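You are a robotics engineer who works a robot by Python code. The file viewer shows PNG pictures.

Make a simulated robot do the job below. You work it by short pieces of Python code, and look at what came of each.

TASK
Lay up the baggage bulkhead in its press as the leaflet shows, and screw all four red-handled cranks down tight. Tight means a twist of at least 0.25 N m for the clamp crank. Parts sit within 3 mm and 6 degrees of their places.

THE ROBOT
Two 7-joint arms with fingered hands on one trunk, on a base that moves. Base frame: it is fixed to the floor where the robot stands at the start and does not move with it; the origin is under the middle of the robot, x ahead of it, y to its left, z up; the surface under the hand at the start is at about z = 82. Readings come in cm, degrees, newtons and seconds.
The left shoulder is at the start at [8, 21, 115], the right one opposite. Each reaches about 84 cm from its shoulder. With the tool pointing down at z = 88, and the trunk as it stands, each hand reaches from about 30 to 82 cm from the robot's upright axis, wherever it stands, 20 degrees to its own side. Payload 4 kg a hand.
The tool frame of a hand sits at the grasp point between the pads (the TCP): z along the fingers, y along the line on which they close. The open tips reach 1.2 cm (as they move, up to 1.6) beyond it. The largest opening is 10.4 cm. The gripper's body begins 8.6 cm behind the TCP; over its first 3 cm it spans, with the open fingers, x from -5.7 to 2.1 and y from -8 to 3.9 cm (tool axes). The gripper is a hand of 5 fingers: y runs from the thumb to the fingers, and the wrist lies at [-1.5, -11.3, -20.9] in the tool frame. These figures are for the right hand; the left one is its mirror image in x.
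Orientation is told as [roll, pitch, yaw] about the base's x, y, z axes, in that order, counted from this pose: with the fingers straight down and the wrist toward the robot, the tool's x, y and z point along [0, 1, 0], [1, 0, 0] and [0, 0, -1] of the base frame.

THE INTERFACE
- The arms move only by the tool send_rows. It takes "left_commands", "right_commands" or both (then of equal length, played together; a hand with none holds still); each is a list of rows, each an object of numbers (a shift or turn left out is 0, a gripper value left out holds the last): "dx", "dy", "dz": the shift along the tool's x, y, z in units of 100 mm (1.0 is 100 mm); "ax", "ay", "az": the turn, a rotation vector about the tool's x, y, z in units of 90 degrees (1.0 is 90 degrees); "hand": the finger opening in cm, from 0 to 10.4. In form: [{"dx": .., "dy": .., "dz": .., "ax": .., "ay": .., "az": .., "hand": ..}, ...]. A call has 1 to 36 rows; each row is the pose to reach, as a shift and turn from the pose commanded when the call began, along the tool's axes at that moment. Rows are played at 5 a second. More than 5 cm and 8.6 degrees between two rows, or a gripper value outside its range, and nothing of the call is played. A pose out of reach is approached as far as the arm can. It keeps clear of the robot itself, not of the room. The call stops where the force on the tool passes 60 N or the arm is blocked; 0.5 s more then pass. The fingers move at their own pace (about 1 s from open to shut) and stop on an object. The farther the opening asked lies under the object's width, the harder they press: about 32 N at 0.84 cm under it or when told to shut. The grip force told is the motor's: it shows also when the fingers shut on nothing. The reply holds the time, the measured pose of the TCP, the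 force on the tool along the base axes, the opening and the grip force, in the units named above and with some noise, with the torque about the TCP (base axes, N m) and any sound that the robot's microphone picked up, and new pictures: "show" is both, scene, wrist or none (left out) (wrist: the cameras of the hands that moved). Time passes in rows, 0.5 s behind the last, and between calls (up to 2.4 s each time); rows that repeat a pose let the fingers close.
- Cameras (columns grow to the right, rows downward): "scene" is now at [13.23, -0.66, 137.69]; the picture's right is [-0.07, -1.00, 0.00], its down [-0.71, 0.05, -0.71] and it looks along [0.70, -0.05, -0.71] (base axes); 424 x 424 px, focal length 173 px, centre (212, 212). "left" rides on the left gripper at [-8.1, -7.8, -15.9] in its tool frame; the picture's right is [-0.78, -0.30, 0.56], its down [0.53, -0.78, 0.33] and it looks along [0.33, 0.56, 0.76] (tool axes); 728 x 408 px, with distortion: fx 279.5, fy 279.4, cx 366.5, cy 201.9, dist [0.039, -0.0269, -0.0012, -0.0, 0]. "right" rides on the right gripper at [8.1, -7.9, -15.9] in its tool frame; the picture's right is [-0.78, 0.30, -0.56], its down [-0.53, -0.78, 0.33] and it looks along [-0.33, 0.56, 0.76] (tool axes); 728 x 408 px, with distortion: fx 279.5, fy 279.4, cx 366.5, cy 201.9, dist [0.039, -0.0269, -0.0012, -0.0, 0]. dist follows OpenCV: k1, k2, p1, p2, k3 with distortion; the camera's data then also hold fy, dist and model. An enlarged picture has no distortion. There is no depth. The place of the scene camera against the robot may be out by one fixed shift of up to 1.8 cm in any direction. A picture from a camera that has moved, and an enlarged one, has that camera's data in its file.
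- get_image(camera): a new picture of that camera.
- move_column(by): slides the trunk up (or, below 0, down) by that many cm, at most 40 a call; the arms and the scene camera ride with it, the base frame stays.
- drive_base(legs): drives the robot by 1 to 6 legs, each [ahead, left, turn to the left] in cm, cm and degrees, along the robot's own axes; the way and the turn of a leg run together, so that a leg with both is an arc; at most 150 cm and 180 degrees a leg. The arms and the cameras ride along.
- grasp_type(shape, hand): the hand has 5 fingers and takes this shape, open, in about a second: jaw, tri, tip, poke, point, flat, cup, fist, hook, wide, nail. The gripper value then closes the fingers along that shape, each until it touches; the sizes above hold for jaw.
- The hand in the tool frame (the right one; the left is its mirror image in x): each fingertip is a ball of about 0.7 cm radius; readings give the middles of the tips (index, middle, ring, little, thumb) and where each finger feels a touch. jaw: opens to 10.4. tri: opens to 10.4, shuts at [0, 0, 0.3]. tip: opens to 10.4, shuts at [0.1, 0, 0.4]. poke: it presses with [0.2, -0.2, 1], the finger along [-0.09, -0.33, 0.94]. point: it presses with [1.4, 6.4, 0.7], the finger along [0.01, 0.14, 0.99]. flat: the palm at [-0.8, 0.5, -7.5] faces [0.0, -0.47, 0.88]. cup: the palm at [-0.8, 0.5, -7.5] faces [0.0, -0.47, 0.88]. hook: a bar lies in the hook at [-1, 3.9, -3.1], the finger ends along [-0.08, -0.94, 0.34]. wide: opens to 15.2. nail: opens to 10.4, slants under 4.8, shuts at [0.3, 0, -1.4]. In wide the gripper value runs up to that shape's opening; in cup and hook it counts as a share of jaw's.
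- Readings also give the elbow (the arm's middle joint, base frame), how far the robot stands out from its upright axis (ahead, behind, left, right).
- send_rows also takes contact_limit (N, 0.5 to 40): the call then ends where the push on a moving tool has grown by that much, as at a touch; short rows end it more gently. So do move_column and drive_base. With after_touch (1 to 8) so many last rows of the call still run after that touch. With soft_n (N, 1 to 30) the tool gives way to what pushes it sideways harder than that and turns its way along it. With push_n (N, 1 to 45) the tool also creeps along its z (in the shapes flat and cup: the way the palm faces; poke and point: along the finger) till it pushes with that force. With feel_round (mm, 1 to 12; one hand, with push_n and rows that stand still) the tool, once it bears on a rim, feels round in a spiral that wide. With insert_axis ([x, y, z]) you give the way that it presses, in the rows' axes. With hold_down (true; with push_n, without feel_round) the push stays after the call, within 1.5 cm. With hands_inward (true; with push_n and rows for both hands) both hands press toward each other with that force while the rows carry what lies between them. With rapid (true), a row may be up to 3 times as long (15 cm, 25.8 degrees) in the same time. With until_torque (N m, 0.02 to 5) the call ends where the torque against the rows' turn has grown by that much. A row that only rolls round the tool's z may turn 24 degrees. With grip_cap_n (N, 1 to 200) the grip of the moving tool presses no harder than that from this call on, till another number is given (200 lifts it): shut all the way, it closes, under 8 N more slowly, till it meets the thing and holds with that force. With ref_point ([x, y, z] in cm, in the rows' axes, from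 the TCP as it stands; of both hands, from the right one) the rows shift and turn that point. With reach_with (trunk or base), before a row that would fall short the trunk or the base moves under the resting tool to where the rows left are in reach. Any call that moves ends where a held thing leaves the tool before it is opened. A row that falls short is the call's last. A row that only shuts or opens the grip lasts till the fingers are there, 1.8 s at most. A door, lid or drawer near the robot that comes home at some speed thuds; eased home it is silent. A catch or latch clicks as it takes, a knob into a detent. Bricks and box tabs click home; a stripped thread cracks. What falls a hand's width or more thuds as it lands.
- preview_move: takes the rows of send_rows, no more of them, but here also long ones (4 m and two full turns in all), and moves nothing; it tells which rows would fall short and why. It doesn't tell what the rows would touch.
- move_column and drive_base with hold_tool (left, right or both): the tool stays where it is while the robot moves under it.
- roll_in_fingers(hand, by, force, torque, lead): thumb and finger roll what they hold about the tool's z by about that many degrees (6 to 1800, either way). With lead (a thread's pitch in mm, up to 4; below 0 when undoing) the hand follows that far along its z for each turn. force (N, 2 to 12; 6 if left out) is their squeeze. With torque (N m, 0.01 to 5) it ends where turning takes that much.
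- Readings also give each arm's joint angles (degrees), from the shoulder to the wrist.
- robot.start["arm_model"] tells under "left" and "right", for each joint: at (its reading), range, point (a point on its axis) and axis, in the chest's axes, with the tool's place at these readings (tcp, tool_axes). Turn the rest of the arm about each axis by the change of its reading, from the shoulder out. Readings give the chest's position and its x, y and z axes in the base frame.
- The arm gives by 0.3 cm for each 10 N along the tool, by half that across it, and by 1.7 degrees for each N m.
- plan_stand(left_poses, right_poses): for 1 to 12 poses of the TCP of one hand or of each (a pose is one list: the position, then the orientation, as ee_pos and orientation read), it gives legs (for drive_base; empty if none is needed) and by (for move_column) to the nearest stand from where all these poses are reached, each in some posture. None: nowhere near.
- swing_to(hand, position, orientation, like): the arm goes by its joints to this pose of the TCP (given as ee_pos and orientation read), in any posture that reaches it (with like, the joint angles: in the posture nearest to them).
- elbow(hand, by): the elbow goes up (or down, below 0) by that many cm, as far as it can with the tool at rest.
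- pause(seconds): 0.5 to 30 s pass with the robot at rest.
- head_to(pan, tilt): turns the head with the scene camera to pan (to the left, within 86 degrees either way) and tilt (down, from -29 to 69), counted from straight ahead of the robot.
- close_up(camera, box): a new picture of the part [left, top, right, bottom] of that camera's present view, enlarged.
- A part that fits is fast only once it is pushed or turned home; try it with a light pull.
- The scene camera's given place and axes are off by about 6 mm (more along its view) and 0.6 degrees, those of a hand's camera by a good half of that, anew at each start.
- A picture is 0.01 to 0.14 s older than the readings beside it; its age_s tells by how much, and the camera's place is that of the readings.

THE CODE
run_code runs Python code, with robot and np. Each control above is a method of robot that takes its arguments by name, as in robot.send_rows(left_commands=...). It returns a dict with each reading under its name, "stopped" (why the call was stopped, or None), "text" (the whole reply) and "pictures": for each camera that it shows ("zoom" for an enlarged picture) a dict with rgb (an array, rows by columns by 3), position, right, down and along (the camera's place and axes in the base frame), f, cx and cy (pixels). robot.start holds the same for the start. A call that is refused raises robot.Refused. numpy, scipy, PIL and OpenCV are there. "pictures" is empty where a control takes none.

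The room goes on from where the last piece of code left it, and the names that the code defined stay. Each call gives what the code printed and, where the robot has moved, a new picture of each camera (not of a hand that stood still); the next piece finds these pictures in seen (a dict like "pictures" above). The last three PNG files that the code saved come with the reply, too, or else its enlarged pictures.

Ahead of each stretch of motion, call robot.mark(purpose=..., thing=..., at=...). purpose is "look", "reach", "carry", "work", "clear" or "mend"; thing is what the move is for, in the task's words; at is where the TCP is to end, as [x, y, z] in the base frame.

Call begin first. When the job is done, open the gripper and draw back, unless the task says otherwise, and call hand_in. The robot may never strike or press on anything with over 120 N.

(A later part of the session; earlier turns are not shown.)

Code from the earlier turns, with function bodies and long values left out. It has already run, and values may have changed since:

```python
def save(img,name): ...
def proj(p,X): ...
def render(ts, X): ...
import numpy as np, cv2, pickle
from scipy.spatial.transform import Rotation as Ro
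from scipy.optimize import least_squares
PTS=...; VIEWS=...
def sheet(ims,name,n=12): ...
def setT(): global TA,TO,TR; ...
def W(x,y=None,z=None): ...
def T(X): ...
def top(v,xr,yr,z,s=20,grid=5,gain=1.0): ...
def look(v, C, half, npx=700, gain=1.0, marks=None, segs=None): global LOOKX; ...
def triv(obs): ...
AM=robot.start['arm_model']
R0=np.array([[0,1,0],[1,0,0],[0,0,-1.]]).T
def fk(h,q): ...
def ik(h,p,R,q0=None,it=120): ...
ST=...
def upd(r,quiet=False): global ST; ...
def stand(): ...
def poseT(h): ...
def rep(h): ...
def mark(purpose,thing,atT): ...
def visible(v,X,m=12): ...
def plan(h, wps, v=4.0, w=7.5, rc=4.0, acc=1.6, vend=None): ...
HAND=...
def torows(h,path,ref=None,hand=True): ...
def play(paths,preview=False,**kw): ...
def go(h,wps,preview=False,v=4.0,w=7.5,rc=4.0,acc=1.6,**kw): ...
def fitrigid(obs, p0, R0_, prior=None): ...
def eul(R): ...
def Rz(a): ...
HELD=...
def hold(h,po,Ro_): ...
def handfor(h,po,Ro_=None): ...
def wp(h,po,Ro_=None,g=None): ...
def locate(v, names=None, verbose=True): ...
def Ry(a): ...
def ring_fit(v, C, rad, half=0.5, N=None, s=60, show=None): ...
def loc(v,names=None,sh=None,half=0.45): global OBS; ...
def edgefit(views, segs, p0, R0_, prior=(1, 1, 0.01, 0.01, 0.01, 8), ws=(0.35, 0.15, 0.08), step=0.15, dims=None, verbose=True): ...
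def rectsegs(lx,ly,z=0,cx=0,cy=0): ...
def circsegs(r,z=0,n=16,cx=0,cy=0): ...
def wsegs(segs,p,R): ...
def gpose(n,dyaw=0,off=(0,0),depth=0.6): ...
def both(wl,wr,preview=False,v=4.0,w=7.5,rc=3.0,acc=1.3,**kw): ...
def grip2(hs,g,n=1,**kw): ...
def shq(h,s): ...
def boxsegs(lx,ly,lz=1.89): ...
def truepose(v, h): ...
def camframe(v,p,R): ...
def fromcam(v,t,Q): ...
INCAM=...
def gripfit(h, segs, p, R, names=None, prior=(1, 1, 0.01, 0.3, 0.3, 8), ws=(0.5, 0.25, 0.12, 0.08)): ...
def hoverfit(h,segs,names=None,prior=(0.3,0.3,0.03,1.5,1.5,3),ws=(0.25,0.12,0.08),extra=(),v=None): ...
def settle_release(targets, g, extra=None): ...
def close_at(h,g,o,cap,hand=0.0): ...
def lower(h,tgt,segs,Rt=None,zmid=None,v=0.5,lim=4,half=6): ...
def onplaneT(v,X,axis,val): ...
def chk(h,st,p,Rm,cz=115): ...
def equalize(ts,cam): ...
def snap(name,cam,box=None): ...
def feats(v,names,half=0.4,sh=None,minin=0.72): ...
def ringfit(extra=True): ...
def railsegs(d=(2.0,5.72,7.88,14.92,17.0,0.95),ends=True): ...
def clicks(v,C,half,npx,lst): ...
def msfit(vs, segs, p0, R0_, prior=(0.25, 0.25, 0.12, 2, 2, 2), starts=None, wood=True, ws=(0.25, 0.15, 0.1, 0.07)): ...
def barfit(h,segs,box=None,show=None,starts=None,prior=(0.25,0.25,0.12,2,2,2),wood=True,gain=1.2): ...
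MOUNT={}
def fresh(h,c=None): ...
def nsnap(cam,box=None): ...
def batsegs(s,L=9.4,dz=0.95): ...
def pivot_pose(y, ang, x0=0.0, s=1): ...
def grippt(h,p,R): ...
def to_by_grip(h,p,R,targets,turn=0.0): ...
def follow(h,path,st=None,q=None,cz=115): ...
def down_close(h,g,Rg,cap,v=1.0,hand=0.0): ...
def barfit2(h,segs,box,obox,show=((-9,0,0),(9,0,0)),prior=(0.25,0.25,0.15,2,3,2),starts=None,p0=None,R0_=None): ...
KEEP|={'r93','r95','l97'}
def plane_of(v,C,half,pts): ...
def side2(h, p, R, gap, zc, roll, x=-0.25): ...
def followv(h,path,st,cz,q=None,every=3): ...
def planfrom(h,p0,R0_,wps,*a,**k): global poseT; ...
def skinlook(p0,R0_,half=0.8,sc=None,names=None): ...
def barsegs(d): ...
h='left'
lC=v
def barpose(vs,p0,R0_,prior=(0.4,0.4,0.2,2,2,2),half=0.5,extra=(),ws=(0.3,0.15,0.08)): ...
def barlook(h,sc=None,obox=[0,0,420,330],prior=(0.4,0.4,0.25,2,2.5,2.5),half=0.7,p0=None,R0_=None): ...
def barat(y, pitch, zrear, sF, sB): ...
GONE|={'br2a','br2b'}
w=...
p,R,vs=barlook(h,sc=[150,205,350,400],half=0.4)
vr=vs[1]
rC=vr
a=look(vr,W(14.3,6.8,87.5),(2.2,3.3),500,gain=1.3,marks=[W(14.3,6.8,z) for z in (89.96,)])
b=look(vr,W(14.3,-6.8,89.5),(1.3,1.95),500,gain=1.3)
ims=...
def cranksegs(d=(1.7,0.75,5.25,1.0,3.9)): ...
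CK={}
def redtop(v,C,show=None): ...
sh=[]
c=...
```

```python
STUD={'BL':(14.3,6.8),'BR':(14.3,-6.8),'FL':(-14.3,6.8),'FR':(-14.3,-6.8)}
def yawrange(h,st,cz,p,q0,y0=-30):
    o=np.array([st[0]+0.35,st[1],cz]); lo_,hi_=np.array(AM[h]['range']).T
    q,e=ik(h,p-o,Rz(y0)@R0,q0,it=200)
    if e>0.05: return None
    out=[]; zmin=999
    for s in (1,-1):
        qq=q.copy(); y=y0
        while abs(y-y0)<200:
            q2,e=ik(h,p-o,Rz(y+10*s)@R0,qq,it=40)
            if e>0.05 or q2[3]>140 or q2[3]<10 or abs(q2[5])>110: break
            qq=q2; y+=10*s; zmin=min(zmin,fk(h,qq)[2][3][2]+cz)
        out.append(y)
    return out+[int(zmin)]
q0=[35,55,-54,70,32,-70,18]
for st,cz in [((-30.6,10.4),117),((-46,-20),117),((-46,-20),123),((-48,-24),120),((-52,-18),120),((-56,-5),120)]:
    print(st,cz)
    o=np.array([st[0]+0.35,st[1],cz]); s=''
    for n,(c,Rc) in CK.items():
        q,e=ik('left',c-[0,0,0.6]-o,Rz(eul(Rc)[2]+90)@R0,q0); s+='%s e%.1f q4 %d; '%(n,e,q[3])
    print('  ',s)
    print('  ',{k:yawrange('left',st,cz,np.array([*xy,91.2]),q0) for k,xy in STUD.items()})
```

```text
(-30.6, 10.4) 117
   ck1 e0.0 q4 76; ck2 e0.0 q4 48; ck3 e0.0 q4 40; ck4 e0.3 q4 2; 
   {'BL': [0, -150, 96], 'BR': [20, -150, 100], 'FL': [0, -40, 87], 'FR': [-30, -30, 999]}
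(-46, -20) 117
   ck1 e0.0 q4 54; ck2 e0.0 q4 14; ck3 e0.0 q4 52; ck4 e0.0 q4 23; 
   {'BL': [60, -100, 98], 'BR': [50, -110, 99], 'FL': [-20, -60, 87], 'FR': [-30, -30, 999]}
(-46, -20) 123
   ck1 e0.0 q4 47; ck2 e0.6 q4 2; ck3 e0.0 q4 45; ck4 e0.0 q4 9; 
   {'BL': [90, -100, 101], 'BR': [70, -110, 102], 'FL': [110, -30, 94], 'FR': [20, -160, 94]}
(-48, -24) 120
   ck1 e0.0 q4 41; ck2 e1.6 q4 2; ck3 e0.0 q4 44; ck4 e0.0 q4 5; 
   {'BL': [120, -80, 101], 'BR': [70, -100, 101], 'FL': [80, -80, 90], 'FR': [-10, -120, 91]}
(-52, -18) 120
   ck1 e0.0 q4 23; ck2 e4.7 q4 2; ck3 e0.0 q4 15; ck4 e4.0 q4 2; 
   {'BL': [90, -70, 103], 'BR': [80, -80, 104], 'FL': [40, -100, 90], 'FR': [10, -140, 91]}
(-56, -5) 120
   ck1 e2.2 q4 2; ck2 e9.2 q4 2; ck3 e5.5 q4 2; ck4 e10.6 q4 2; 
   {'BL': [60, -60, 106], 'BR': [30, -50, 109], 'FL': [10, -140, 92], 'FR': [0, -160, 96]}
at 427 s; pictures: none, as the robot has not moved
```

```python
h='left'; ph,Rh=poseT(h)
def ckgrip(n,dyaw=0,lean=0,depth=0.8,off=-0.12):
    c,Rc=CK[n]; Rg=Rz(eul(Rc)[2]+90+dyaw)@Ry(-lean)@R0
    return c-[0,0,depth]+Rg@np.array([0,off,-0.34]),Rg
g,Rg=ckgrip('ck3',5)
HAND[h]=4.5
wl=[(ph+[0,0,7],None,None),(g+[-2,2,11],Rg,3.8),(g+[0,0,6],Rg,3.8),(g+[0,0,2.2],Rg,3.8)]
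Rp=Rz(58)@Ry(-12)@R0; pp=np.array([15,-35,96.])
PL_=plan('left',wl,3.6,7.5,3,0.9); PR_=plan('right',[(pp,Rp,None)],2.0,5,3,0.6); print(len(PL_),len(PR_))
st=stand()[:2]; cz=ST['chest position'][2]
followv('left',PL_,st,cz); followv('right',PR_,st,cz)
play({'left':PL_,'right':PR_},preview=True)
HAND[h]=0.0
c=pp+Rp@MOUNT['right'][0]; C=(Rp@MOUNT['right'][1]).T; print(c)
for s in [(14.3,6.8,90),(14.3,-6.8,90),(14.3,-6.8,96),(14.3,6.8,96),(22.6,-11,84),(17,-20,84)]:
    q=C@(np.array(s)-c); print(s,q[:2]/q[2]*279.5+[366,202])
```

```text
23 11
left worst 0.01 [-35.  67. -56.  39.  14. -81.  76.] [[-9, 42, 93], [-4, 42, 96], [-1, 39, 97], [1, 34, 99], [3, 28, 101], [3, 22, 105], [2, 17, 106], [1, 17, 105], [1, 17, 105]]
right worst 0.01 [  67.   58.  -30.   63.   81. -110.  -74.] [[-19, -27, 92], [-18, -29, 94], [-15, -32, 97], [-14, -33, 100], [-14, -34, 100]]
23 rows: every row is in reach
left fingertips at the last pose, as now bent (base frame): [[99.1, -15.2, 85.1], [99.4, -13.5, 85.2], [97.2, -11.5, 92.1], [97.3, -10.3, 92.6], [95.0, -13.8, 85.3]]
right fingertips at the last pose, as now bent (base frame): [[88.5, -31.4, 97.0], [84.1, -36.9, 100.6], [84.8, -38.4, 101.3], [85.5, -39.4, 102.0], [80.2, -39.3, 94.7]]
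[  2.42 -40.09 109.9 ]
(14.3, 6.8, 90) [256.35  -8.53]
(14.3, -6.8, 90) [267.81  53.14]
(14.3, -6.8, 96) [289.     7.78]
(14.3, 6.8, 96) [273.01 -53.2 ]
(22.6, -11, 84) [310.32 128.65]
(17, -20, 84) [283.55 172.71]
at 427 s; pictures: scene
```

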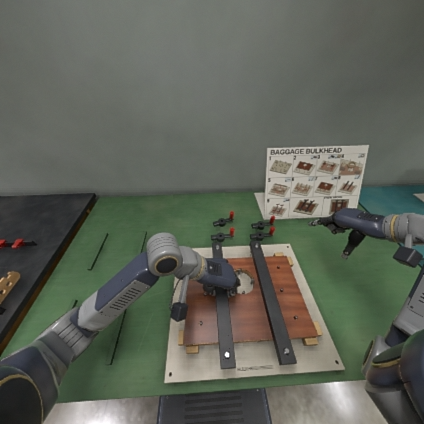

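```python
Rp=Rz(55)@Ry(-28)@R0; pp=np.array([16,-32,97.])
c=pp+Rp@MOUNT['right'][0]; C=(Rp@MOUNT['right'][1]).T; print(c)
for s in [(14.3,6.8,90),(14.3,-6.8,90),(14.3,-6.8,96),(14.3,6.8,96),(22.6,-11,84)]:
    q=C@(np.array(s)-c); print(s,q[:2]/q[2]*279.5+[366,202])
mark('clear','black bar',ph+[0,0,6])
upd(robot.send_rows(left_commands=torows(h,[(ph+[0,0,-0.08],Rh,4.5)]))); HAND[h]=4.5; rep(h)
PL_=plan('left',wl,3.6,7.5,3,0.9); PR_=plan('right',[(pp,Rp,None)],2.0,5,3,0.6); followv('right',PR_,st,cz)
mark('reach','crank',g)
play({'left':PL_,'right':PR_})
v=nsnap(h,[100,0,728,408]); loc(v); pt,Rt=truepose(v,h); print(pt,poseT(h)[0],g)
print(pt+np.array(ST[h+'_fingertips'])@Rt.T)
vr=nsnap('right',[0,0,450,330]); loc(vr)
sheet([look(v,W(g+[1,-1,1]),(8,6),700,gain=1.8),look(vr,W(g+[1,-1,2]),(8,6),700,gain=1.8)],'a.png',2)
```

```text
[  1.22 -39.21 107.33]
(14.3, 6.8, 90) [204.69  56.63]
(14.3, -6.8, 90) [222.7  111.22]
(14.3, -6.8, 96) [245.41  68.15]
(14.3, 6.8, 96) [222.11  17.79]
(22.6, -11, 84) [270.2  183.33]
left T [-0.05  6.81 87.99] rpy [  0.7   -3.   -87.82] F [0.12 0.34 0.5 ] tq [-0.01 -0.   -0.03] open 4.39 grip 0.0 q [33.1, 35.1, -76.7, 117.0, 55.4, -82.2, -22.2] elb [-9.98 42.56 92.52]
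right worst 0.01 [  67.   51.  -25.   65.   89. -106.  -72.] [[-19, -27, 92], [-18, -28, 93], [-16, -30, 96], [-15, -31, 97]]
| left joints allow a turn about the tool's z of: [110.0, -20.0] / right joints allow a turn about the tool's z of: [240.0, -90.0]
left T [ 22.36 -11.34  85.69] rpy [0.   0.2  6.88] F [ 0.36 -0.22 -0.2 ] tq [-0.01 -0.   -0.04] open 3.72 grip 0.0 q [-35.6, 67.4, -56.0, 38.9, 14.3, -81.3, 76.0] elb [  0.23  17.14 104.7 ]
right T [ 16.17 -31.97  97.  ] rpy [  0.1  -28.    55.18] F [ 0.61  0.05 -0.3 ] tq [-0.01  0.01  0.02] open 10.21 grip 0.2 q [67.6, 51.8, -26.6, 64.7, 90.9, -104.9, -72.5] elb [-15.01 -31.55  97.33]
  settled by [0.   0.05 0.1 ]
l160 loc [ 0.02 -0.06  0.04  0.    0.    0.01] scBR:0.1 ck3:0.2 ck4:0.2
[ 22.44 -11.31  85.76] [ 22.37 -11.29  85.79] [ 22.54 -11.09  83.54]
[[ 25.15 -11.84  85.27]
 [ 24.9  -10.11  85.29]
 [ 21.47  -8.93  91.32]
 [ 21.26  -7.74  91.96]
 [ 19.61 -11.58  85.52]]
  settled by [-0.17  0.07  0.02]
r161 loc [ 0.12  0.15  0.08  0.04  0.07 -0.06] scBR:0.1 ck1:0.6 ck3:0.1 ck4:0.4 pBR:0.3 pMR:1.3 qF:1.3 qL:0.2
at 435 s; pictures: scene, right, left, a.png
```

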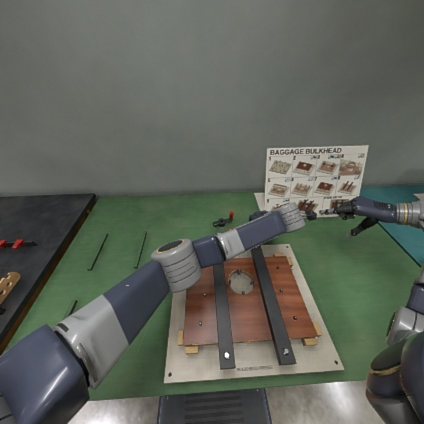

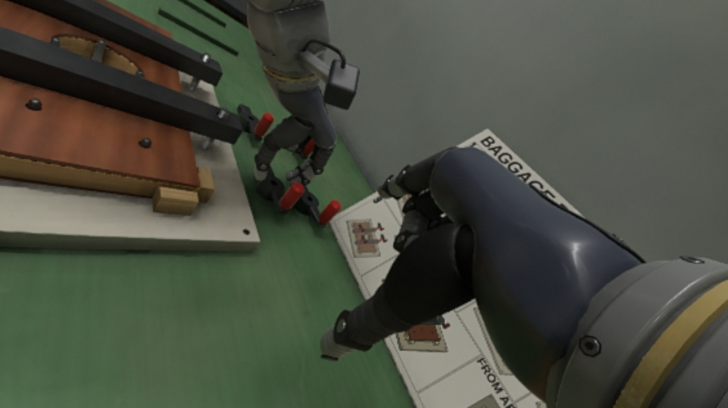

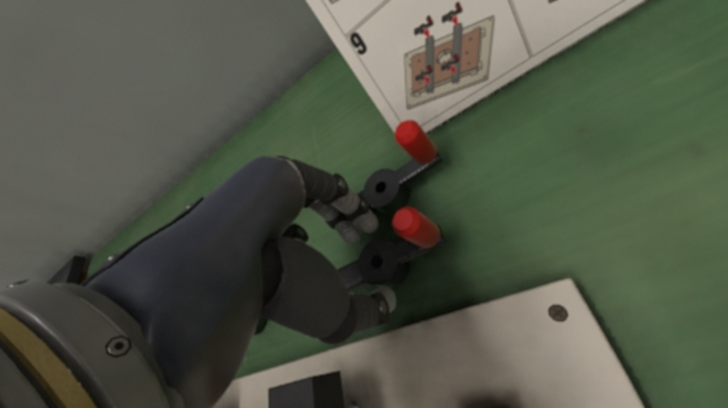

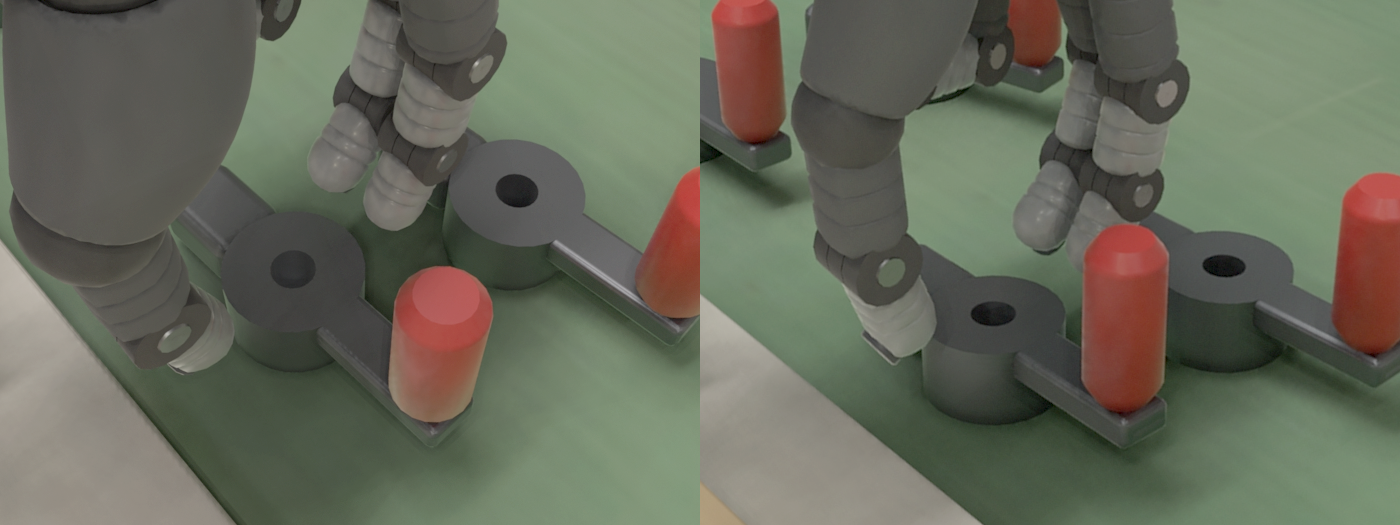

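```python
gc=g+(poseT(h)[0]-pt)+[0.03,0,0.03]
mark('reach','crank',gc)
down_close(h,gc,Rg,12,v=0.8)
GONE.add('ck3')
def ckfit(vs,p0,R0_,prior=(0.4,0.4,0.3,4,4,6),half=0.45,show=True):
    sh=[]; obs=[]; N=TR@R0_[:,2]
    for v in vs:
        for q,rad in (((0,0,0),0.52),((4.4,0,4.0),0.6)):
            X=W(p0+R0_@np.array(q))
            if not visible(v,X,15): continue
            C,r,inl=ring_fit(v,X,rad,half,N,show=sh); ok=inl>0.55 and abs(r-rad)<0.05
            cv2.putText(sh[-1],'%s %.2f %.2f%s'%(v.name,r,inl,'' if ok else ' X'),(1,11),0,0.36,(0,255,255),1)
            if ok: obs.append((v,v.n(C),np.array(q,float)))
    p,R=p0,R0_
    if obs: p,R,e=fitrigid(obs,p0,R0_,prior=prior); print('rings',p,eul(R),e.ravel())
    # edges: hub top rim, hole, handle top, hub bottom rim and handle sides as seen from each view
    return p,R,sh
def ckmodel(v,p,R):
    c=R.T@(T(v.pose()[0])-p); S=[s for s in circsegs(1.7,0,24) if abs((s[0][1]+s[1][1])/2)>0.95]+circsegs(0.52,0,12)+circsegs(0.6,4.0,12,4.4,0)
    a=np.arctan2(c[1],c[0]); S+=[s for s in circsegs(1.7,-2.0,24) if np.cos(np.arctan2(s[0][1]+s[1][1],s[0][0]+s[1][0])-a)>0.3]
    for cx,r,z0,z1 in ((4.4,0.9,0.5,3.5),(0,1.7,-1.9,-0.2)):
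        d=c[:2]-[cx,0]; a=np.arctan2(d[1],d[0]); b=np.arccos(r/np.linalg.norm(d))
        for s in (1,-1): x,y=cx+r*np.cos(a+s*b),r*np.sin(a+s*b); S.append(((x,y,z0),(x,y,z1)))
    return S
v=nsnap(h,[150,40,600,408]); loc(v); vr=nsnap('right',[100,0,420,300]); loc(vr)
p3,R3,sh=ckfit([v,vr],*CK['ck3'],prior=(0.4,0.4,0.05,0.5,0.5,6))
INCAM[h]=camframe(v,p3,R3); hold(h,p3,R3); print(HELD[h][0])
sheet([look(u,W(p3+R3@[1.5,0,1]),(6,5),650,gain=1.8,segs=wsegs(ckmodel(u,p3,R3),p3,R3)) for u in (v,vr)],'a.png',2); sheet(sh,'b.png')
```

```text
left T [ 22.48 -11.25  83.49] rpy [0.   0.2  6.88] F [0.15 0.24 0.4 ] tq [ 0.   -0.01 -0.03] open 2.46 grip 9.0 q [-36.1, 65.9, -56.2, 36.6, 13.5, -78.3, 76.7] elb [ -0.3   17.13 104.12]
  tips [[-0.96, 1.75, 0.43], [0.89, 1.95, 0.39], [0.02, -2.1, 0.21]] touch [[-0.56, 1.4, 0.37], [0.81, 1.5, 0.37], None, None, [0.21, -1.56, 0.31]]
  settled by [0.05 0.2  0.08]
l162 loc [ 0.09 -0.1  -0.01  0.01 -0.    0.04] scBR:0.2 ck4:0.2
  settled by [-0.17  0.07  0.02]
r163 loc [ 0.07  0.14  0.09  0.05  0.02 -0.04] scBR:0.6 ck1:0.3 ck4:1.0 pBR:0.2
rings [ 22.53 -11.08  84.04] [  0.01   1.01 -88.53] [-0.   -0.05 -0.01  0.02 -0.05  0.03  0.03 -0.02]
[-0.02 -0.   -0.47]
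at 437 s; pictures: scene, left, a.png, b.png
```

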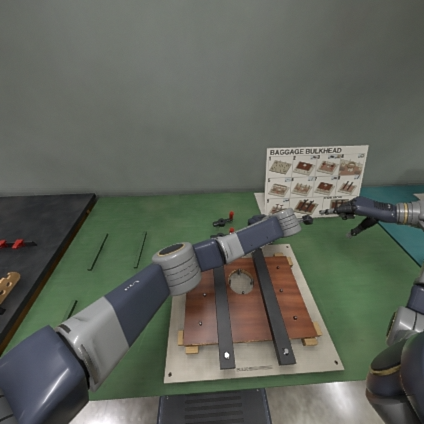

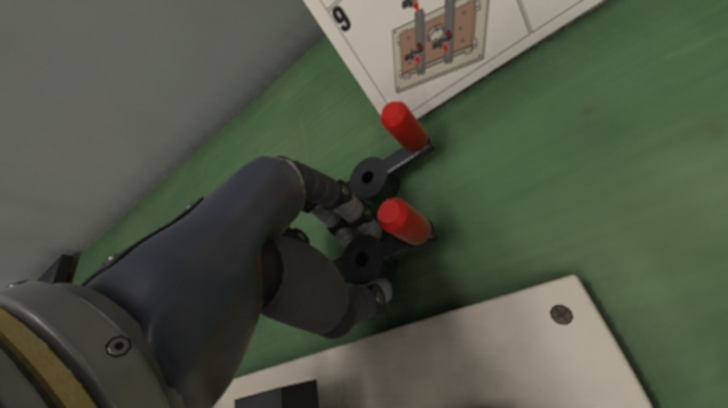

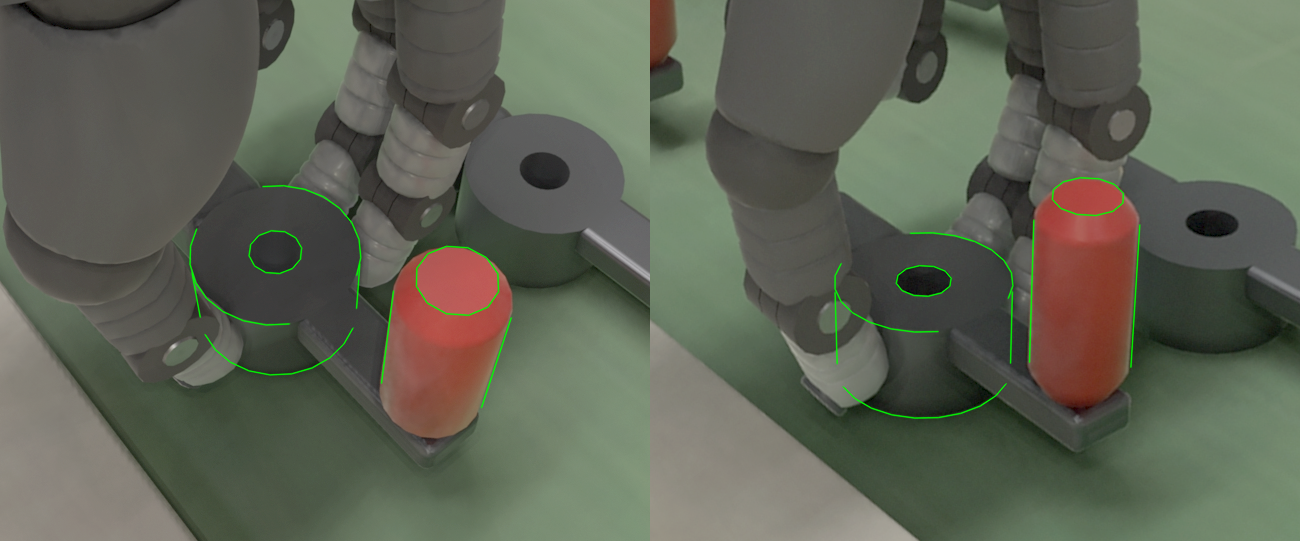

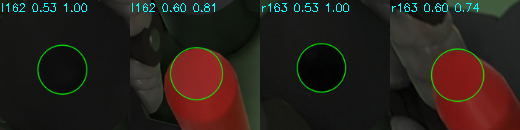

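```python
def edgefit_pv(views,segf,p0,R0_,prior,ws=(0.2,0.12,0.07),step=0.12,pts=()):
    x=np.zeros(6); prior=np.array(prior,float)
    geo=lambda x:(p0+x[:3],Ro.from_rotvec(np.radians(x[3:])).as_matrix()@R0_)
    for w in ws:
        p,R=geo(x); meas=[]
        for v in views:
            S=np.array(segf(v,p,R),float); Ql=[];Dl=[]
            for a,b in S:
                n=max(1,int(np.linalg.norm(b-a)/step)); t=(np.arange(n)+0.5)/n; Ql.append(a+(b-a)*t[:,None]); Dl.append(np.repeat(((b-a)/np.linalg.norm(b-a))[None],n,0))
            Ql=np.concatenate(Ql); P=W(p+Ql@R.T); D=np.concatenate(Dl)@R.T@TR.T
            c=v.pose()[0]; ry=P-c; ry/=np.linalg.norm(ry,axis=1)[:,None]; N=np.cross(D,ry); N/=np.linalg.norm(N,axis=1)[:,None]
            o=np.arange(-w-0.08,w+0.0801,0.01); acc=0; okm=True
            for dd in (-0.04,0,0.04):
                im=render(v.ts(),P[:,None]+dd*D[:,None]+o[None,:,None]*N[:,None]).astype(np.float32); okm=okm&(im.max(-1).min(1)>0); acc=acc+im/3
            L=np.log(cv2.GaussianBlur(acc,(13,1),2.0)+12); g=np.linalg.norm(L[:,2:]-L[:,:-2],axis=-1); o=o[1:-1]
            g=g*(np.abs(o)<=w); k=(g*np.exp(-0.5*(o/w)**2)).argmax(1); i=np.arange(len(k))
            for _ in range(3): k=np.clip(k+(g[i,np.minimum(k+1,len(o)-1)]>g[i,k]).astype(int)-(g[i,np.maximum(k-1,0)]>g[i,k]).astype(int),0,len(o)-1)
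            wt=np.clip(g[i,k]/0.04,0,1)*okm*(np.abs(o[k])<w-0.011)
            n2=np.cross(D,P+o[k][:,None]*N-c); n2/=np.linalg.norm(n2,axis=1)[:,None]
            meas.append((Ql,c,n2,wt*(1.0 if v.cam!='scene' else 0.6)))
        def f(x):
            p,R=geo(x); e=np.concatenate([((W(p+Ql@R.T)-c)*n2).sum(1)*wt/(w*0.2) for Ql,c,n2,wt in meas]); out=[np.sign(e)*np.sqrt(np.log1p(e*e)),x/prior]
            for v,n,q in pts:
                X=W(p+R@q); e=(v.n(X)-n)*np.linalg.norm(X-v.pose()[0])/0.012; out.append(2*np.sign(e)*np.sqrt(np.log1p(e*e/4)))
            return np.concatenate(out)
        x=least_squares(f,x,x_scale=np.minimum(prior,1)).x
    p,R=geo(x)
    inl=[round(float(np.mean((np.abs(((W(p+Ql@R.T)-c)*n2).sum(1))<0.03)&(wt>0.2))),2) for Ql,c,n2,wt in meas]
    return p,R,inl
def ckfit(vs,p0,R0_,prior=(0.4,0.4,0.3,4,4,6),half=0.45,name='a.png'):
    sh=[]; obs=[]; N=TR@R0_[:,2]
    for v in vs:
        for q,rad in (((0,0,0),0.525),((4.4,0,4.0),0.6)):
            X=W(p0+R0_@np.array(q))
            if not visible(v,X,10): continue
            C,r,inl=ring_fit(v,X,rad,half,N,show=sh); ok=inl>0.6 and abs(r-rad)<0.05
            cv2.putText(sh[-1],'%s %.2f %.2f%s'%(v.name,r,inl,'' if ok else ' X'),(1,11),0,0.36,(0,255,255),1)
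            if ok: obs.append((v,v.n(C),np.array(q,float)))
    p,R=p0,R0_
    if obs: p,R,e=fitrigid(obs,p0,R0_,prior=prior); print('rings',p,eul(R),e.ravel())
    p,R,inl=edgefit_pv(vs,ckmodel,p,R,prior,pts=obs); z=R[:,2]
    print('crank top',p,'mouth',p-2*z,'tilt(x,y) deg',np.degrees(z[:2]),'yaw %.1f'%eul(R)[2],inl)
    if name: sheet([look(u,W(p+R@[1.2,0,0.5]),(5.5,5),500,gain=1.8,segs=wsegs(ckmodel(u,p,R),p,R)) for u in vs],name,3)
    if sh and name: sheet(sh,'b.png')
    return p,R
def pixbox(cam,PT,m=25):
    c=robot.get_image(camera=cam)['pictures'][cam]; uv=np.array([proj(c,W(q)) for q in PT]); hh,ww=c['rgb'].shape[:2]
    return [int(max(0,uv[:,0].min()-m)),int(max(0,uv[:,1].min()-m)),int(min(ww,uv[:,0].max()+m)),int(min(hh,uv[:,1].max()+m))]
def cklook(h,cams=('right',),p0=None,R0_=None,prior=(0.4,0.4,0.3,4,4,6),half=0.45):
    v=nsnap(h,[0,0,728,408]); loc(v); vs=[v]
    for c in cams:
        if c=='scene': u=nsnap('scene',SBOX); locate(u,verbose=None)
        else: u=nsnap(c,[0,0,450,330] if c=='right' else [280,0,728,330]); loc(u)
        vs.append(u)
    pa,Ra=fromcam(v,*INCAM[h])
    p,R=ckfit(vs,pa if p0 is None else p0,Ra if R0_ is None else R0_,prior,half); print('   slip',p-pa,eul(R@Ra.T)); INCAM[h]=camframe(v,p,R); hold(h,p,R)
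    return p,R,vs
SBOX=[170,190,320,300]
sB=np.array([14.3,-6.8,89.96]); Rc=Rz(-85)
w=[wp(h,p3+[0,0,9.6],R3),wp(h,sB+[0,0,3.9],Rc),wp(h,sB+[0,0,2.55],Rc)]
mark('carry','crank',handfor(h,sB+[0,0,1.8],Rc)[0])
go(h,w,v=2.4,rc=2.0,acc=0.6)
p,R,vs=cklook(h)
```

```text
| left joints allow a turn about the tool's z of: [170.0, -70.0]
left T [14.24 -6.82 91.85] rpy [-0.9   0.   10.38] F [-0.56  0.17 -1.9 ] tq [-0.03 -0.02  0.01] open 2.41 grip 11.9 q [-27.3, 62.3, -56.5, 72.0, 12.3, -106.5, 82.4] elb [  1.2   21.17 102.18]
  settled by [-0.01 -0.    0.24]
l164 loc [ 0.09  0.01  0.14  0.06 -0.02 -0.08] scBR:0.9 ck1:0.6 ck4:1.4 pBL:0.7 pBR:0.4 qB:0.9
  settled by [-0.17  0.07  0.02]
r165 loc [ 0.11  0.15  0.1   0.05  0.07 -0.07] scBR:0.4 ck2:0.6 ck4:1.0 pBR:0.3 pMR:0.8 qF:1.1 qB:1.0 qL:0.5
rings [14.21 -6.77 92.39] [  0.23   2.07 -85.  ] [ 0.01 -0.06 -0.01  0.   -0.04 -0.02 -0.    0.  ]
crank top [14.22 -6.76 92.38] mouth [14.18 -6.69 90.38] tilt(x,y) deg [ 1.14 -1.98] yaw -86.1 [0.77, 0.74]
   slip [ 0.02 -0.03 -0.02] [ 1.83  1.45 -0.91]
at 441 s; pictures: scene, left, a.png, b.png
```

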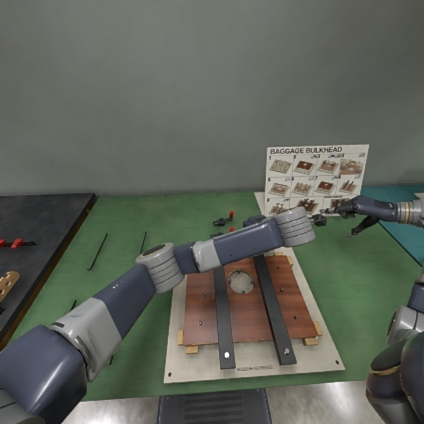

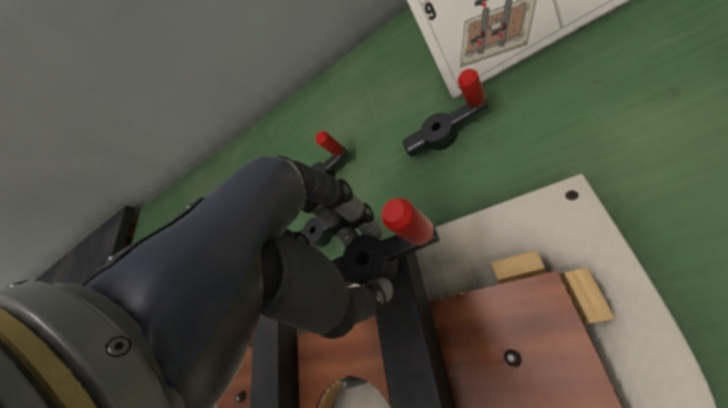

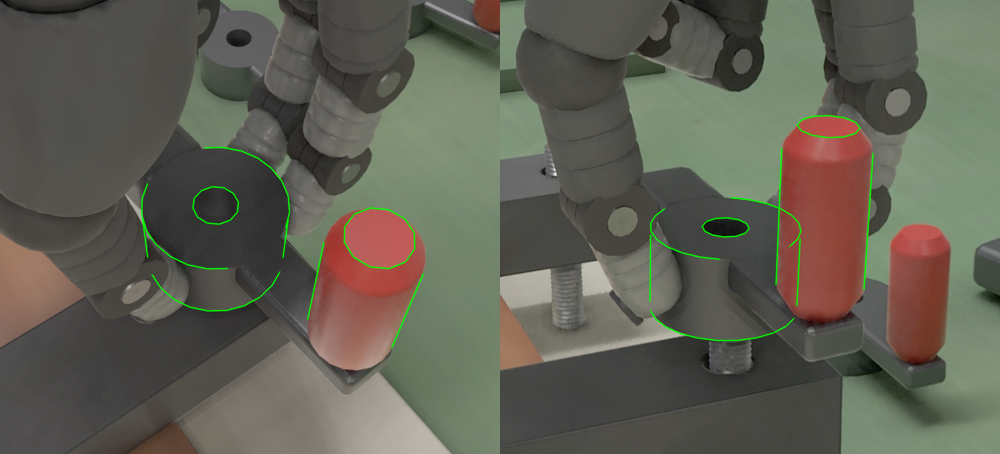

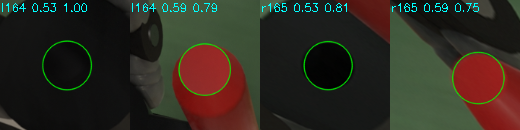

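```python
Rc=Rz(-86)
w=[wp(h,sB+[0,0,2.3],Rc),wp(h,sB+[0,0,1.5],Rc)]
r=go(h,w,v=0.16,w=0.8,acc=0.2,rc=0.05,contact_limit=3)
p,R,vs=cklook(h)
```

```text
| left joints allow a turn about the tool's z of: [170.0, -70.0]
left T [14.37 -6.88 91.12] rpy [-3.2  -0.8  10.18] F [ 1.26 -0.1  -1.3 ] tq [ 0.03  0.01 -0.01] open 2.46 grip 12.1 q [-25.8, 60.4, -57.9, 73.8, 11.3, -104.0, 84.6] elb [  0.48  22.31 101.47]
  settled by [-0.16  0.07 -0.03]
l166 loc [ 0.08 -0.14  0.04 -0.1   0.    0.03] scBR:0.2 ck1:0.8 pBR:0.6 qB:1.2
  settled by [-0.16  0.06  0.02]
r167 loc [ 0.08  0.13  0.09  0.07  0.04 -0.06] scBR:0.5 ck2:0.5 ck4:1.0 pBR:0.3 pMR:0.3 qB:0.7 qL:1.0
rings [14.3  -6.8  91.51] [ -0.2    0.03 -85.62] [-0.02  0.02  0.02 -0.03  0.    0.02 -0.01 -0.02]
crank top [14.3 -6.8 91.5] mouth [14.29 -6.81 89.5 ] tilt(x,y) deg [0.27 0.05] yaw -85.7 [0.74, 0.77]
   slip [-0.02  0.04 -0.03] [0.18 0.29 0.35]
at 443 s; pictures: scene, left, a.png, b.png
```

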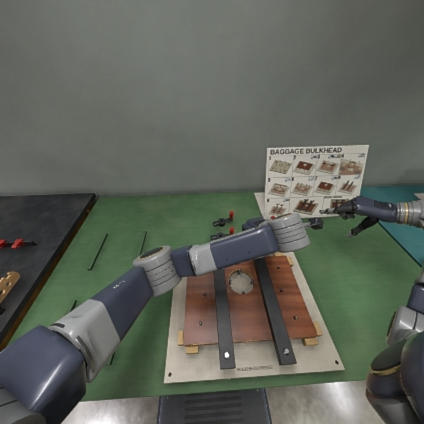

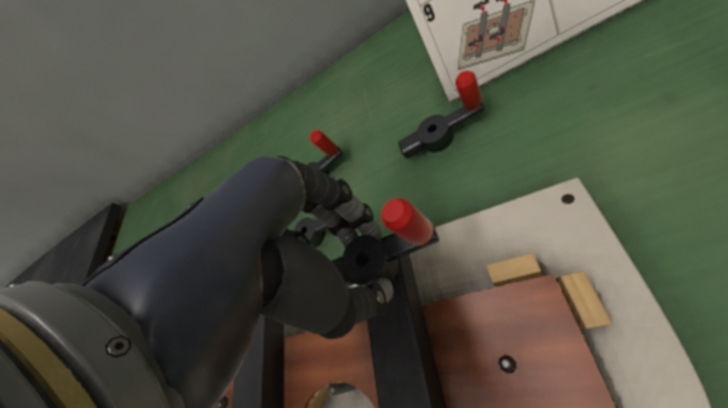

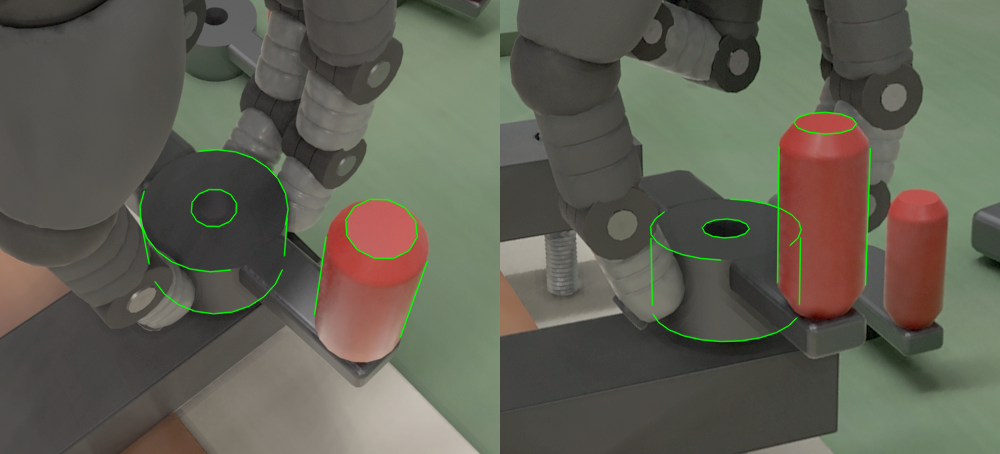

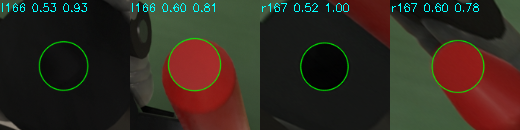

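```python
ph,Rh=poseT(h)
pa=[(ph+[0,0,-0.07*k],Rh,None) for k in range(1,8)]
r=play({h:pa},contact_limit=3)
p,R,vs=cklook(h)
```

```text
STOPPED: stopped in row 4 (left hand): the force on the tool changed by as much as was asked; the commanded pose now lies on the row's line, as far along as the tool got
| left joints allow a turn about the tool's z of: [170.0, -70.0] / stopped in row 4 (left hand): the force on the tool changed by as much as was asked; the commanded pose now lies on the row's line, as far along as the tool got
left T [14.38 -6.88 91.09] rpy [-3.4  -0.8  10.38] F [ 0.63 -0.87  0.6 ] tq [-0.   -0.03  0.  ] open 2.46 grip 11.8 q [-25.8, 60.3, -57.9, 73.7, 11.2, -104.0, 84.5] elb [  0.48  22.31 101.47]
  settled by [-0.15  0.06 -0.04]
l168 loc [ 0.07 -0.14  0.03 -0.11 -0.    0.03] scBR:0.3 ck1:0.9 pBR:0.6 qB:1.2
  settled by [-0.17  0.06  0.02]
r169 loc [ 0.07  0.13  0.1   0.06  0.04 -0.06] scBR:0.6 ck2:0.3 ck4:0.8 pBR:0.5 pMR:0.4 qB:0.5 qL:0.8
rings [14.3  -6.8  91.51] [ -0.32   0.03 -85.68] [-0.04  0.03  0.02 -0.06  0.    0.03 -0.03 -0.02]
crank top [14.31 -6.8  91.5 ] mouth [14.3  -6.81 89.5 ] tilt(x,y) deg [0.29 0.06] yaw -85.8 [0.75, 0.74]
   slip [-0.   -0.    0.02] [-0.01 -0.   -0.04]
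at 444 s; pictures: scene, a.png, b.png
```

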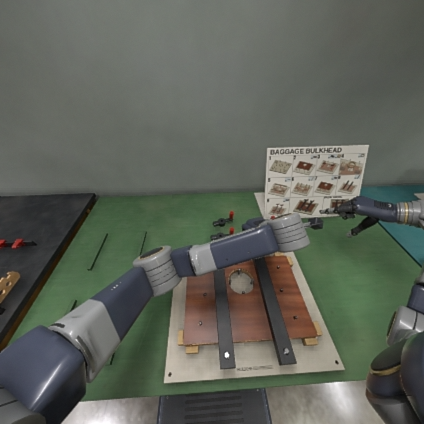

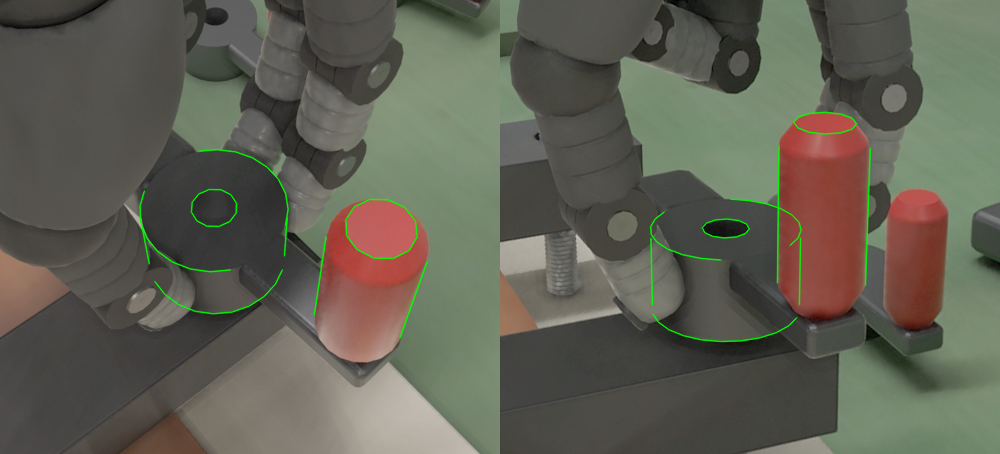

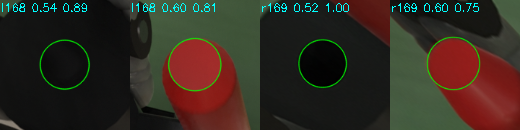

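```python
def turnrows(h,ang,step=7.0,lead=0.15):
    ph,Rh=poseT(h); n=int(np.ceil(abs(ang)/step))+2; t=np.arange(1,n+1)/n
    # ease in and out
    e=0.18; vmax=1/(1-e); s=np.where(t<e,vmax*t*t/(2*e),np.where(t>1-e,1-vmax*(1-t)**2/(2*e),vmax*(t-e/2)))
    rows=[]
    for a in ang*s:
        rv=Rh.T@np.array([0,0,a])/90; d=Rh.T@np.array([0,0,lead*a/360])/10
        rows.append(dict(dx=float(d[0]),dy=float(d[1]),dz=float(d[2]),ax=float(rv[0]),ay=float(rv[1]),az=float(rv[2])))
    return rows
def extra(r): print('|',' / '.join(l for l in r['text'].split('\n') if not any(l.startswith(s) for s in ('time','left_','right_','trunk travel','robot x','stands out','chest ','head pan'))))
pt,Rt=truepose(vs[0],h); ref=Rt.T@(p-[0,0,0.8]-pt); print(ref)
rows=turnrows(h,-100,6.5); print(len(rows))
pv=robot.preview_move(left_commands=rows); print(pv['text'][:200])
assert 'every row is in reach' in pv['text']
mark('work','crank',poseT(h)[0])
r=upd(robot.send_rows(left_commands=rows,ref_point=[float(x) for x in ref],push_n=3,soft_n=3)); extra(r); rep(h); print(ST['time'])
p,R,vs=cklook(h)
```

```text
[ 0.15 -0.05  0.35]
18
every row is in reach
left fingertips at the last pose, as now bent (base frame): [[89.2, -9.3, 90.6], [90.9, -9.9, 90.5], [93.4, -8.0, 97.4], [94.6, -8.1, 97.7], [90.9, -5.8, 90.6]]
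| left joints allow a turn about the tool's z of: [60.0, -160.0]
left T [14.21 -6.82 90.96] rpy [ -3.1   -0.4  -89.52] F [-0.66  0.97  2.  ] tq [0.02 0.01 0.03] open 2.34 grip 12.1 q [-7.6, 61.7, -54.3, 66.9, 69.4, -75.4, -29.6] elb [  3.04  29.84 101.96]
447.8
  settled by [0.02 0.18 0.18]
l170 loc [ 0.05 -0.22  0.17 -0.02 -0.03  0.03] scBR:0.2 qF:0.3 qB:0.4 qL:0.2 qR:0.2
  settled by [-0.17  0.07  0.02]
r171 loc [ 0.06  0.11  0.08  0.08  0.02 -0.03] scBR:0.6 ck2:0.3 ck4:1.0 pBR:0.0 pMR:0.2
rings [14.32 -6.81 91.49] [ -0.57   0.29 174.11] [ 0.   -0.    0.29 -0.04  0.14  0.  ]
crank top [14.31 -6.82 91.47] mouth [14.31 -6.81 89.47] tilt(x,y) deg [-0.17 -0.35] yaw 174.2 [0.7, 0.67]
   slip [ 0.06  0.02 -0.02] [-0.3  -0.1  -0.17]
at 448 s; pictures: scene, left, a.png, b.png
```

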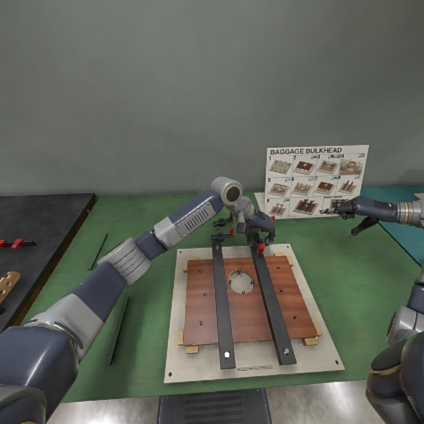

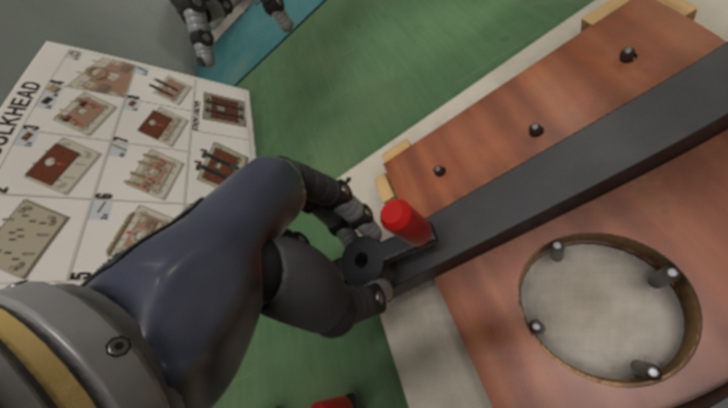

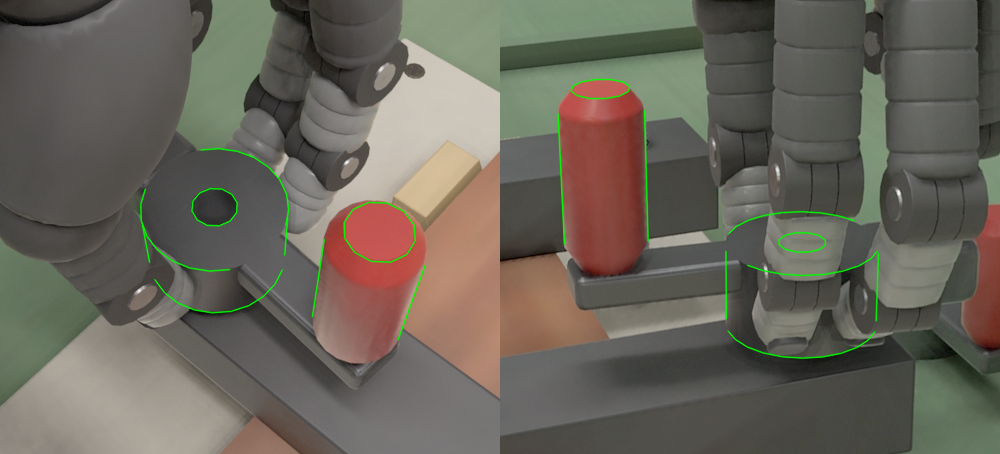

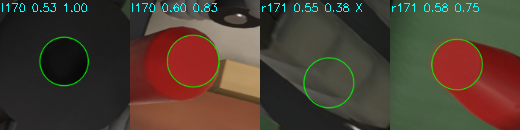

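```python
ph,Rh=poseT(h)
mark('work','crank',ph+[0,0,0.2])
pa=[(ph+[0,0,0.08*k],Rh,None) for k in range(1,7)]
r=play({h:pa},contact_limit=6)
p,R,vs=cklook(h)
```

```text
| left joints allow a turn about the tool's z of: [60.0, -160.0]
left T [14.12 -6.8  90.9 ] rpy [ -3.2   -0.3  -89.52] F [-0.05  0.19 -7.  ] tq [0.01 0.   0.03] open 2.27 grip 12.8 q [-7.7, 61.8, -54.2, 67.2, 69.3, -75.7, -29.2] elb [  2.86  29.72 102.  ]
  settled by [0.16 0.07 0.29]
l172 loc [ 0.09 -0.19  0.03 -0.04 -0.02  0.01] qF:0.1 qB:0.4 qL:0.2 qR:0.4
  settled by [-0.17  0.06  0.02]
r173 loc [ 0.07  0.11  0.08  0.09  0.02 -0.05] scBR:0.7 ck2:0.1 ck4:1.1 pBR:0.4 pMR:0.6 qL:0.6
rings [14.33 -6.81 91.5 ] [ -0.31   0.38 174.1 ] [-0.    0.    0.33 -0.05  0.15 -0.  ]
crank top [14.31 -6.82 91.48] mouth [14.32 -6.81 89.48] tilt(x,y) deg [-0.22 -0.41] yaw 173.7 [0.71, 0.72]
   slip [ 0.01 -0.02 -0.12] [ 0.05 -0.09 -0.51]
at 449 s; pictures: scene, a.png, b.png
```

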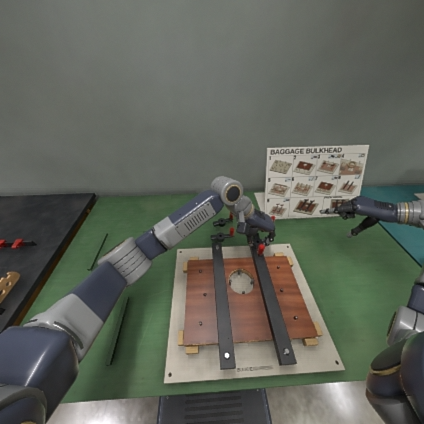

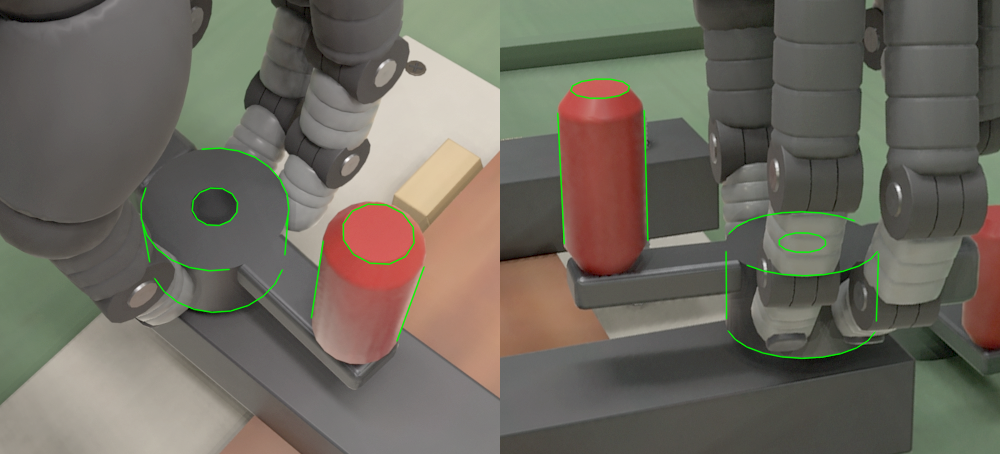

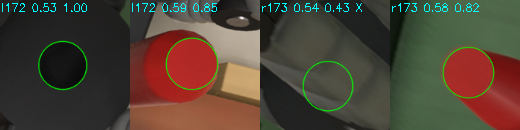

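```python
CRK={'BR':(p.copy(),R.copy())}; GONE.add('sBR')
ph,Rh=poseT(h)
mark('clear','crank',ph+[0,0,6])
upd(robot.send_rows(left_commands=torows(h,[(ph+[0,0,0.05],Rh,4.4)]))); HAND[h]=4.4; rep(h)
g,Rg=ckgrip('ck2',-4,off=0.0)
wl=[(ph+[0,0,7],None,None),(g+[-2,-1,11.5],Rg,4.2),(g+[0,0,6],Rg,4.2),(g+[0,0,2.0],Rg,4.2)]
go(h,wl,preview=True)
mark('reach','crank',g)
go(h,wl,v=3.6,w=7.8,rc=3,acc=0.9)
v=nsnap(h,[0,0,728,408]); loc(v); pt,Rt=truepose(v,h); print(pt,poseT(h)[0],g)
print(pt+np.array(ST[h+'_fingertips'])@Rt.T)
vr=nsnap('right',[0,0,450,330]); loc(vr)
pc,Rcc=ckfit([vr],*CRK['BR'],prior=(0.02,0.02,0.1,1,1,6),name='c.png')
sheet([look(v,W(g+[0,-1,1]),(8,6),700,gain=1.8)],'a.png',2)
```

```text
left T [14.1  -6.95 91.39] rpy [ -3.2   -0.4  -89.42] F [ 1.29 -0.61 -0.1 ] tq [ 0.    0.02 -0.01] open 4.31 grip 0.0 q [-7.8, 62.0, -54.0, 67.1, 69.4, -75.8, -29.2] elb [  2.78  29.88 101.94]
21 rows: every row is in reach
left fingertips at the last pose, as now bent (base frame): [[112.1, -2.7, 85.2], [112.2, -0.9, 85.2], [108.5, 0.7, 91.2], [108.6, 2.0, 91.8], [106.3, -1.6, 85.2]]
| left joints allow a turn about the tool's z of: [100.0, -40.0]
left T [30.96  3.5  85.55] rpy [-0.2  -0.2  12.08] F [ 0.36  0.19 -0.1 ] tq [-0.01 -0.02  0.03] open 4.25 grip 0.0 q [-12.0, 63.0, -58.5, 52.2, 15.5, -80.0, 68.0] elb [  3.11  27.74 102.42]
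  settled by [0.01 0.08 0.06]
l174 loc [ 0.01 -0.1   0.01 -0.02 -0.01 -0.01] ck1:0.1 ck2:0.2
[31.07  3.54 85.62] [30.97  3.58 85.61] [30.98  3.51 83.54]
[[34.03  3.17 85.23]
 [33.73  5.01 85.28]
 [29.81  5.9  91.2 ]
 [29.47  6.93 91.82]
 [28.14  2.94 85.25]]
  settled by [-0.17  0.06  0.02]
r175 loc [ 0.08  0.13  0.09  0.07  0.04 -0.06] scBR:0.5 ck2:0.4 ck4:1.0 pBR:0.1 pMR:0.2 qB:0.7 qL:0.5 qR:25.9
rings [14.3  -6.82 91.48] [ -0.44   0.09 174.  ] [ 0.03  0.01 -0.   -0.  ]
crank top [14.29 -6.81 91.47] mouth [14.29 -6.82 89.47] tilt(x,y) deg [0.01 0.14] yaw 174.3 [0.86]
at 456 s; pictures: scene, left, c.png, b.png, a.png
```

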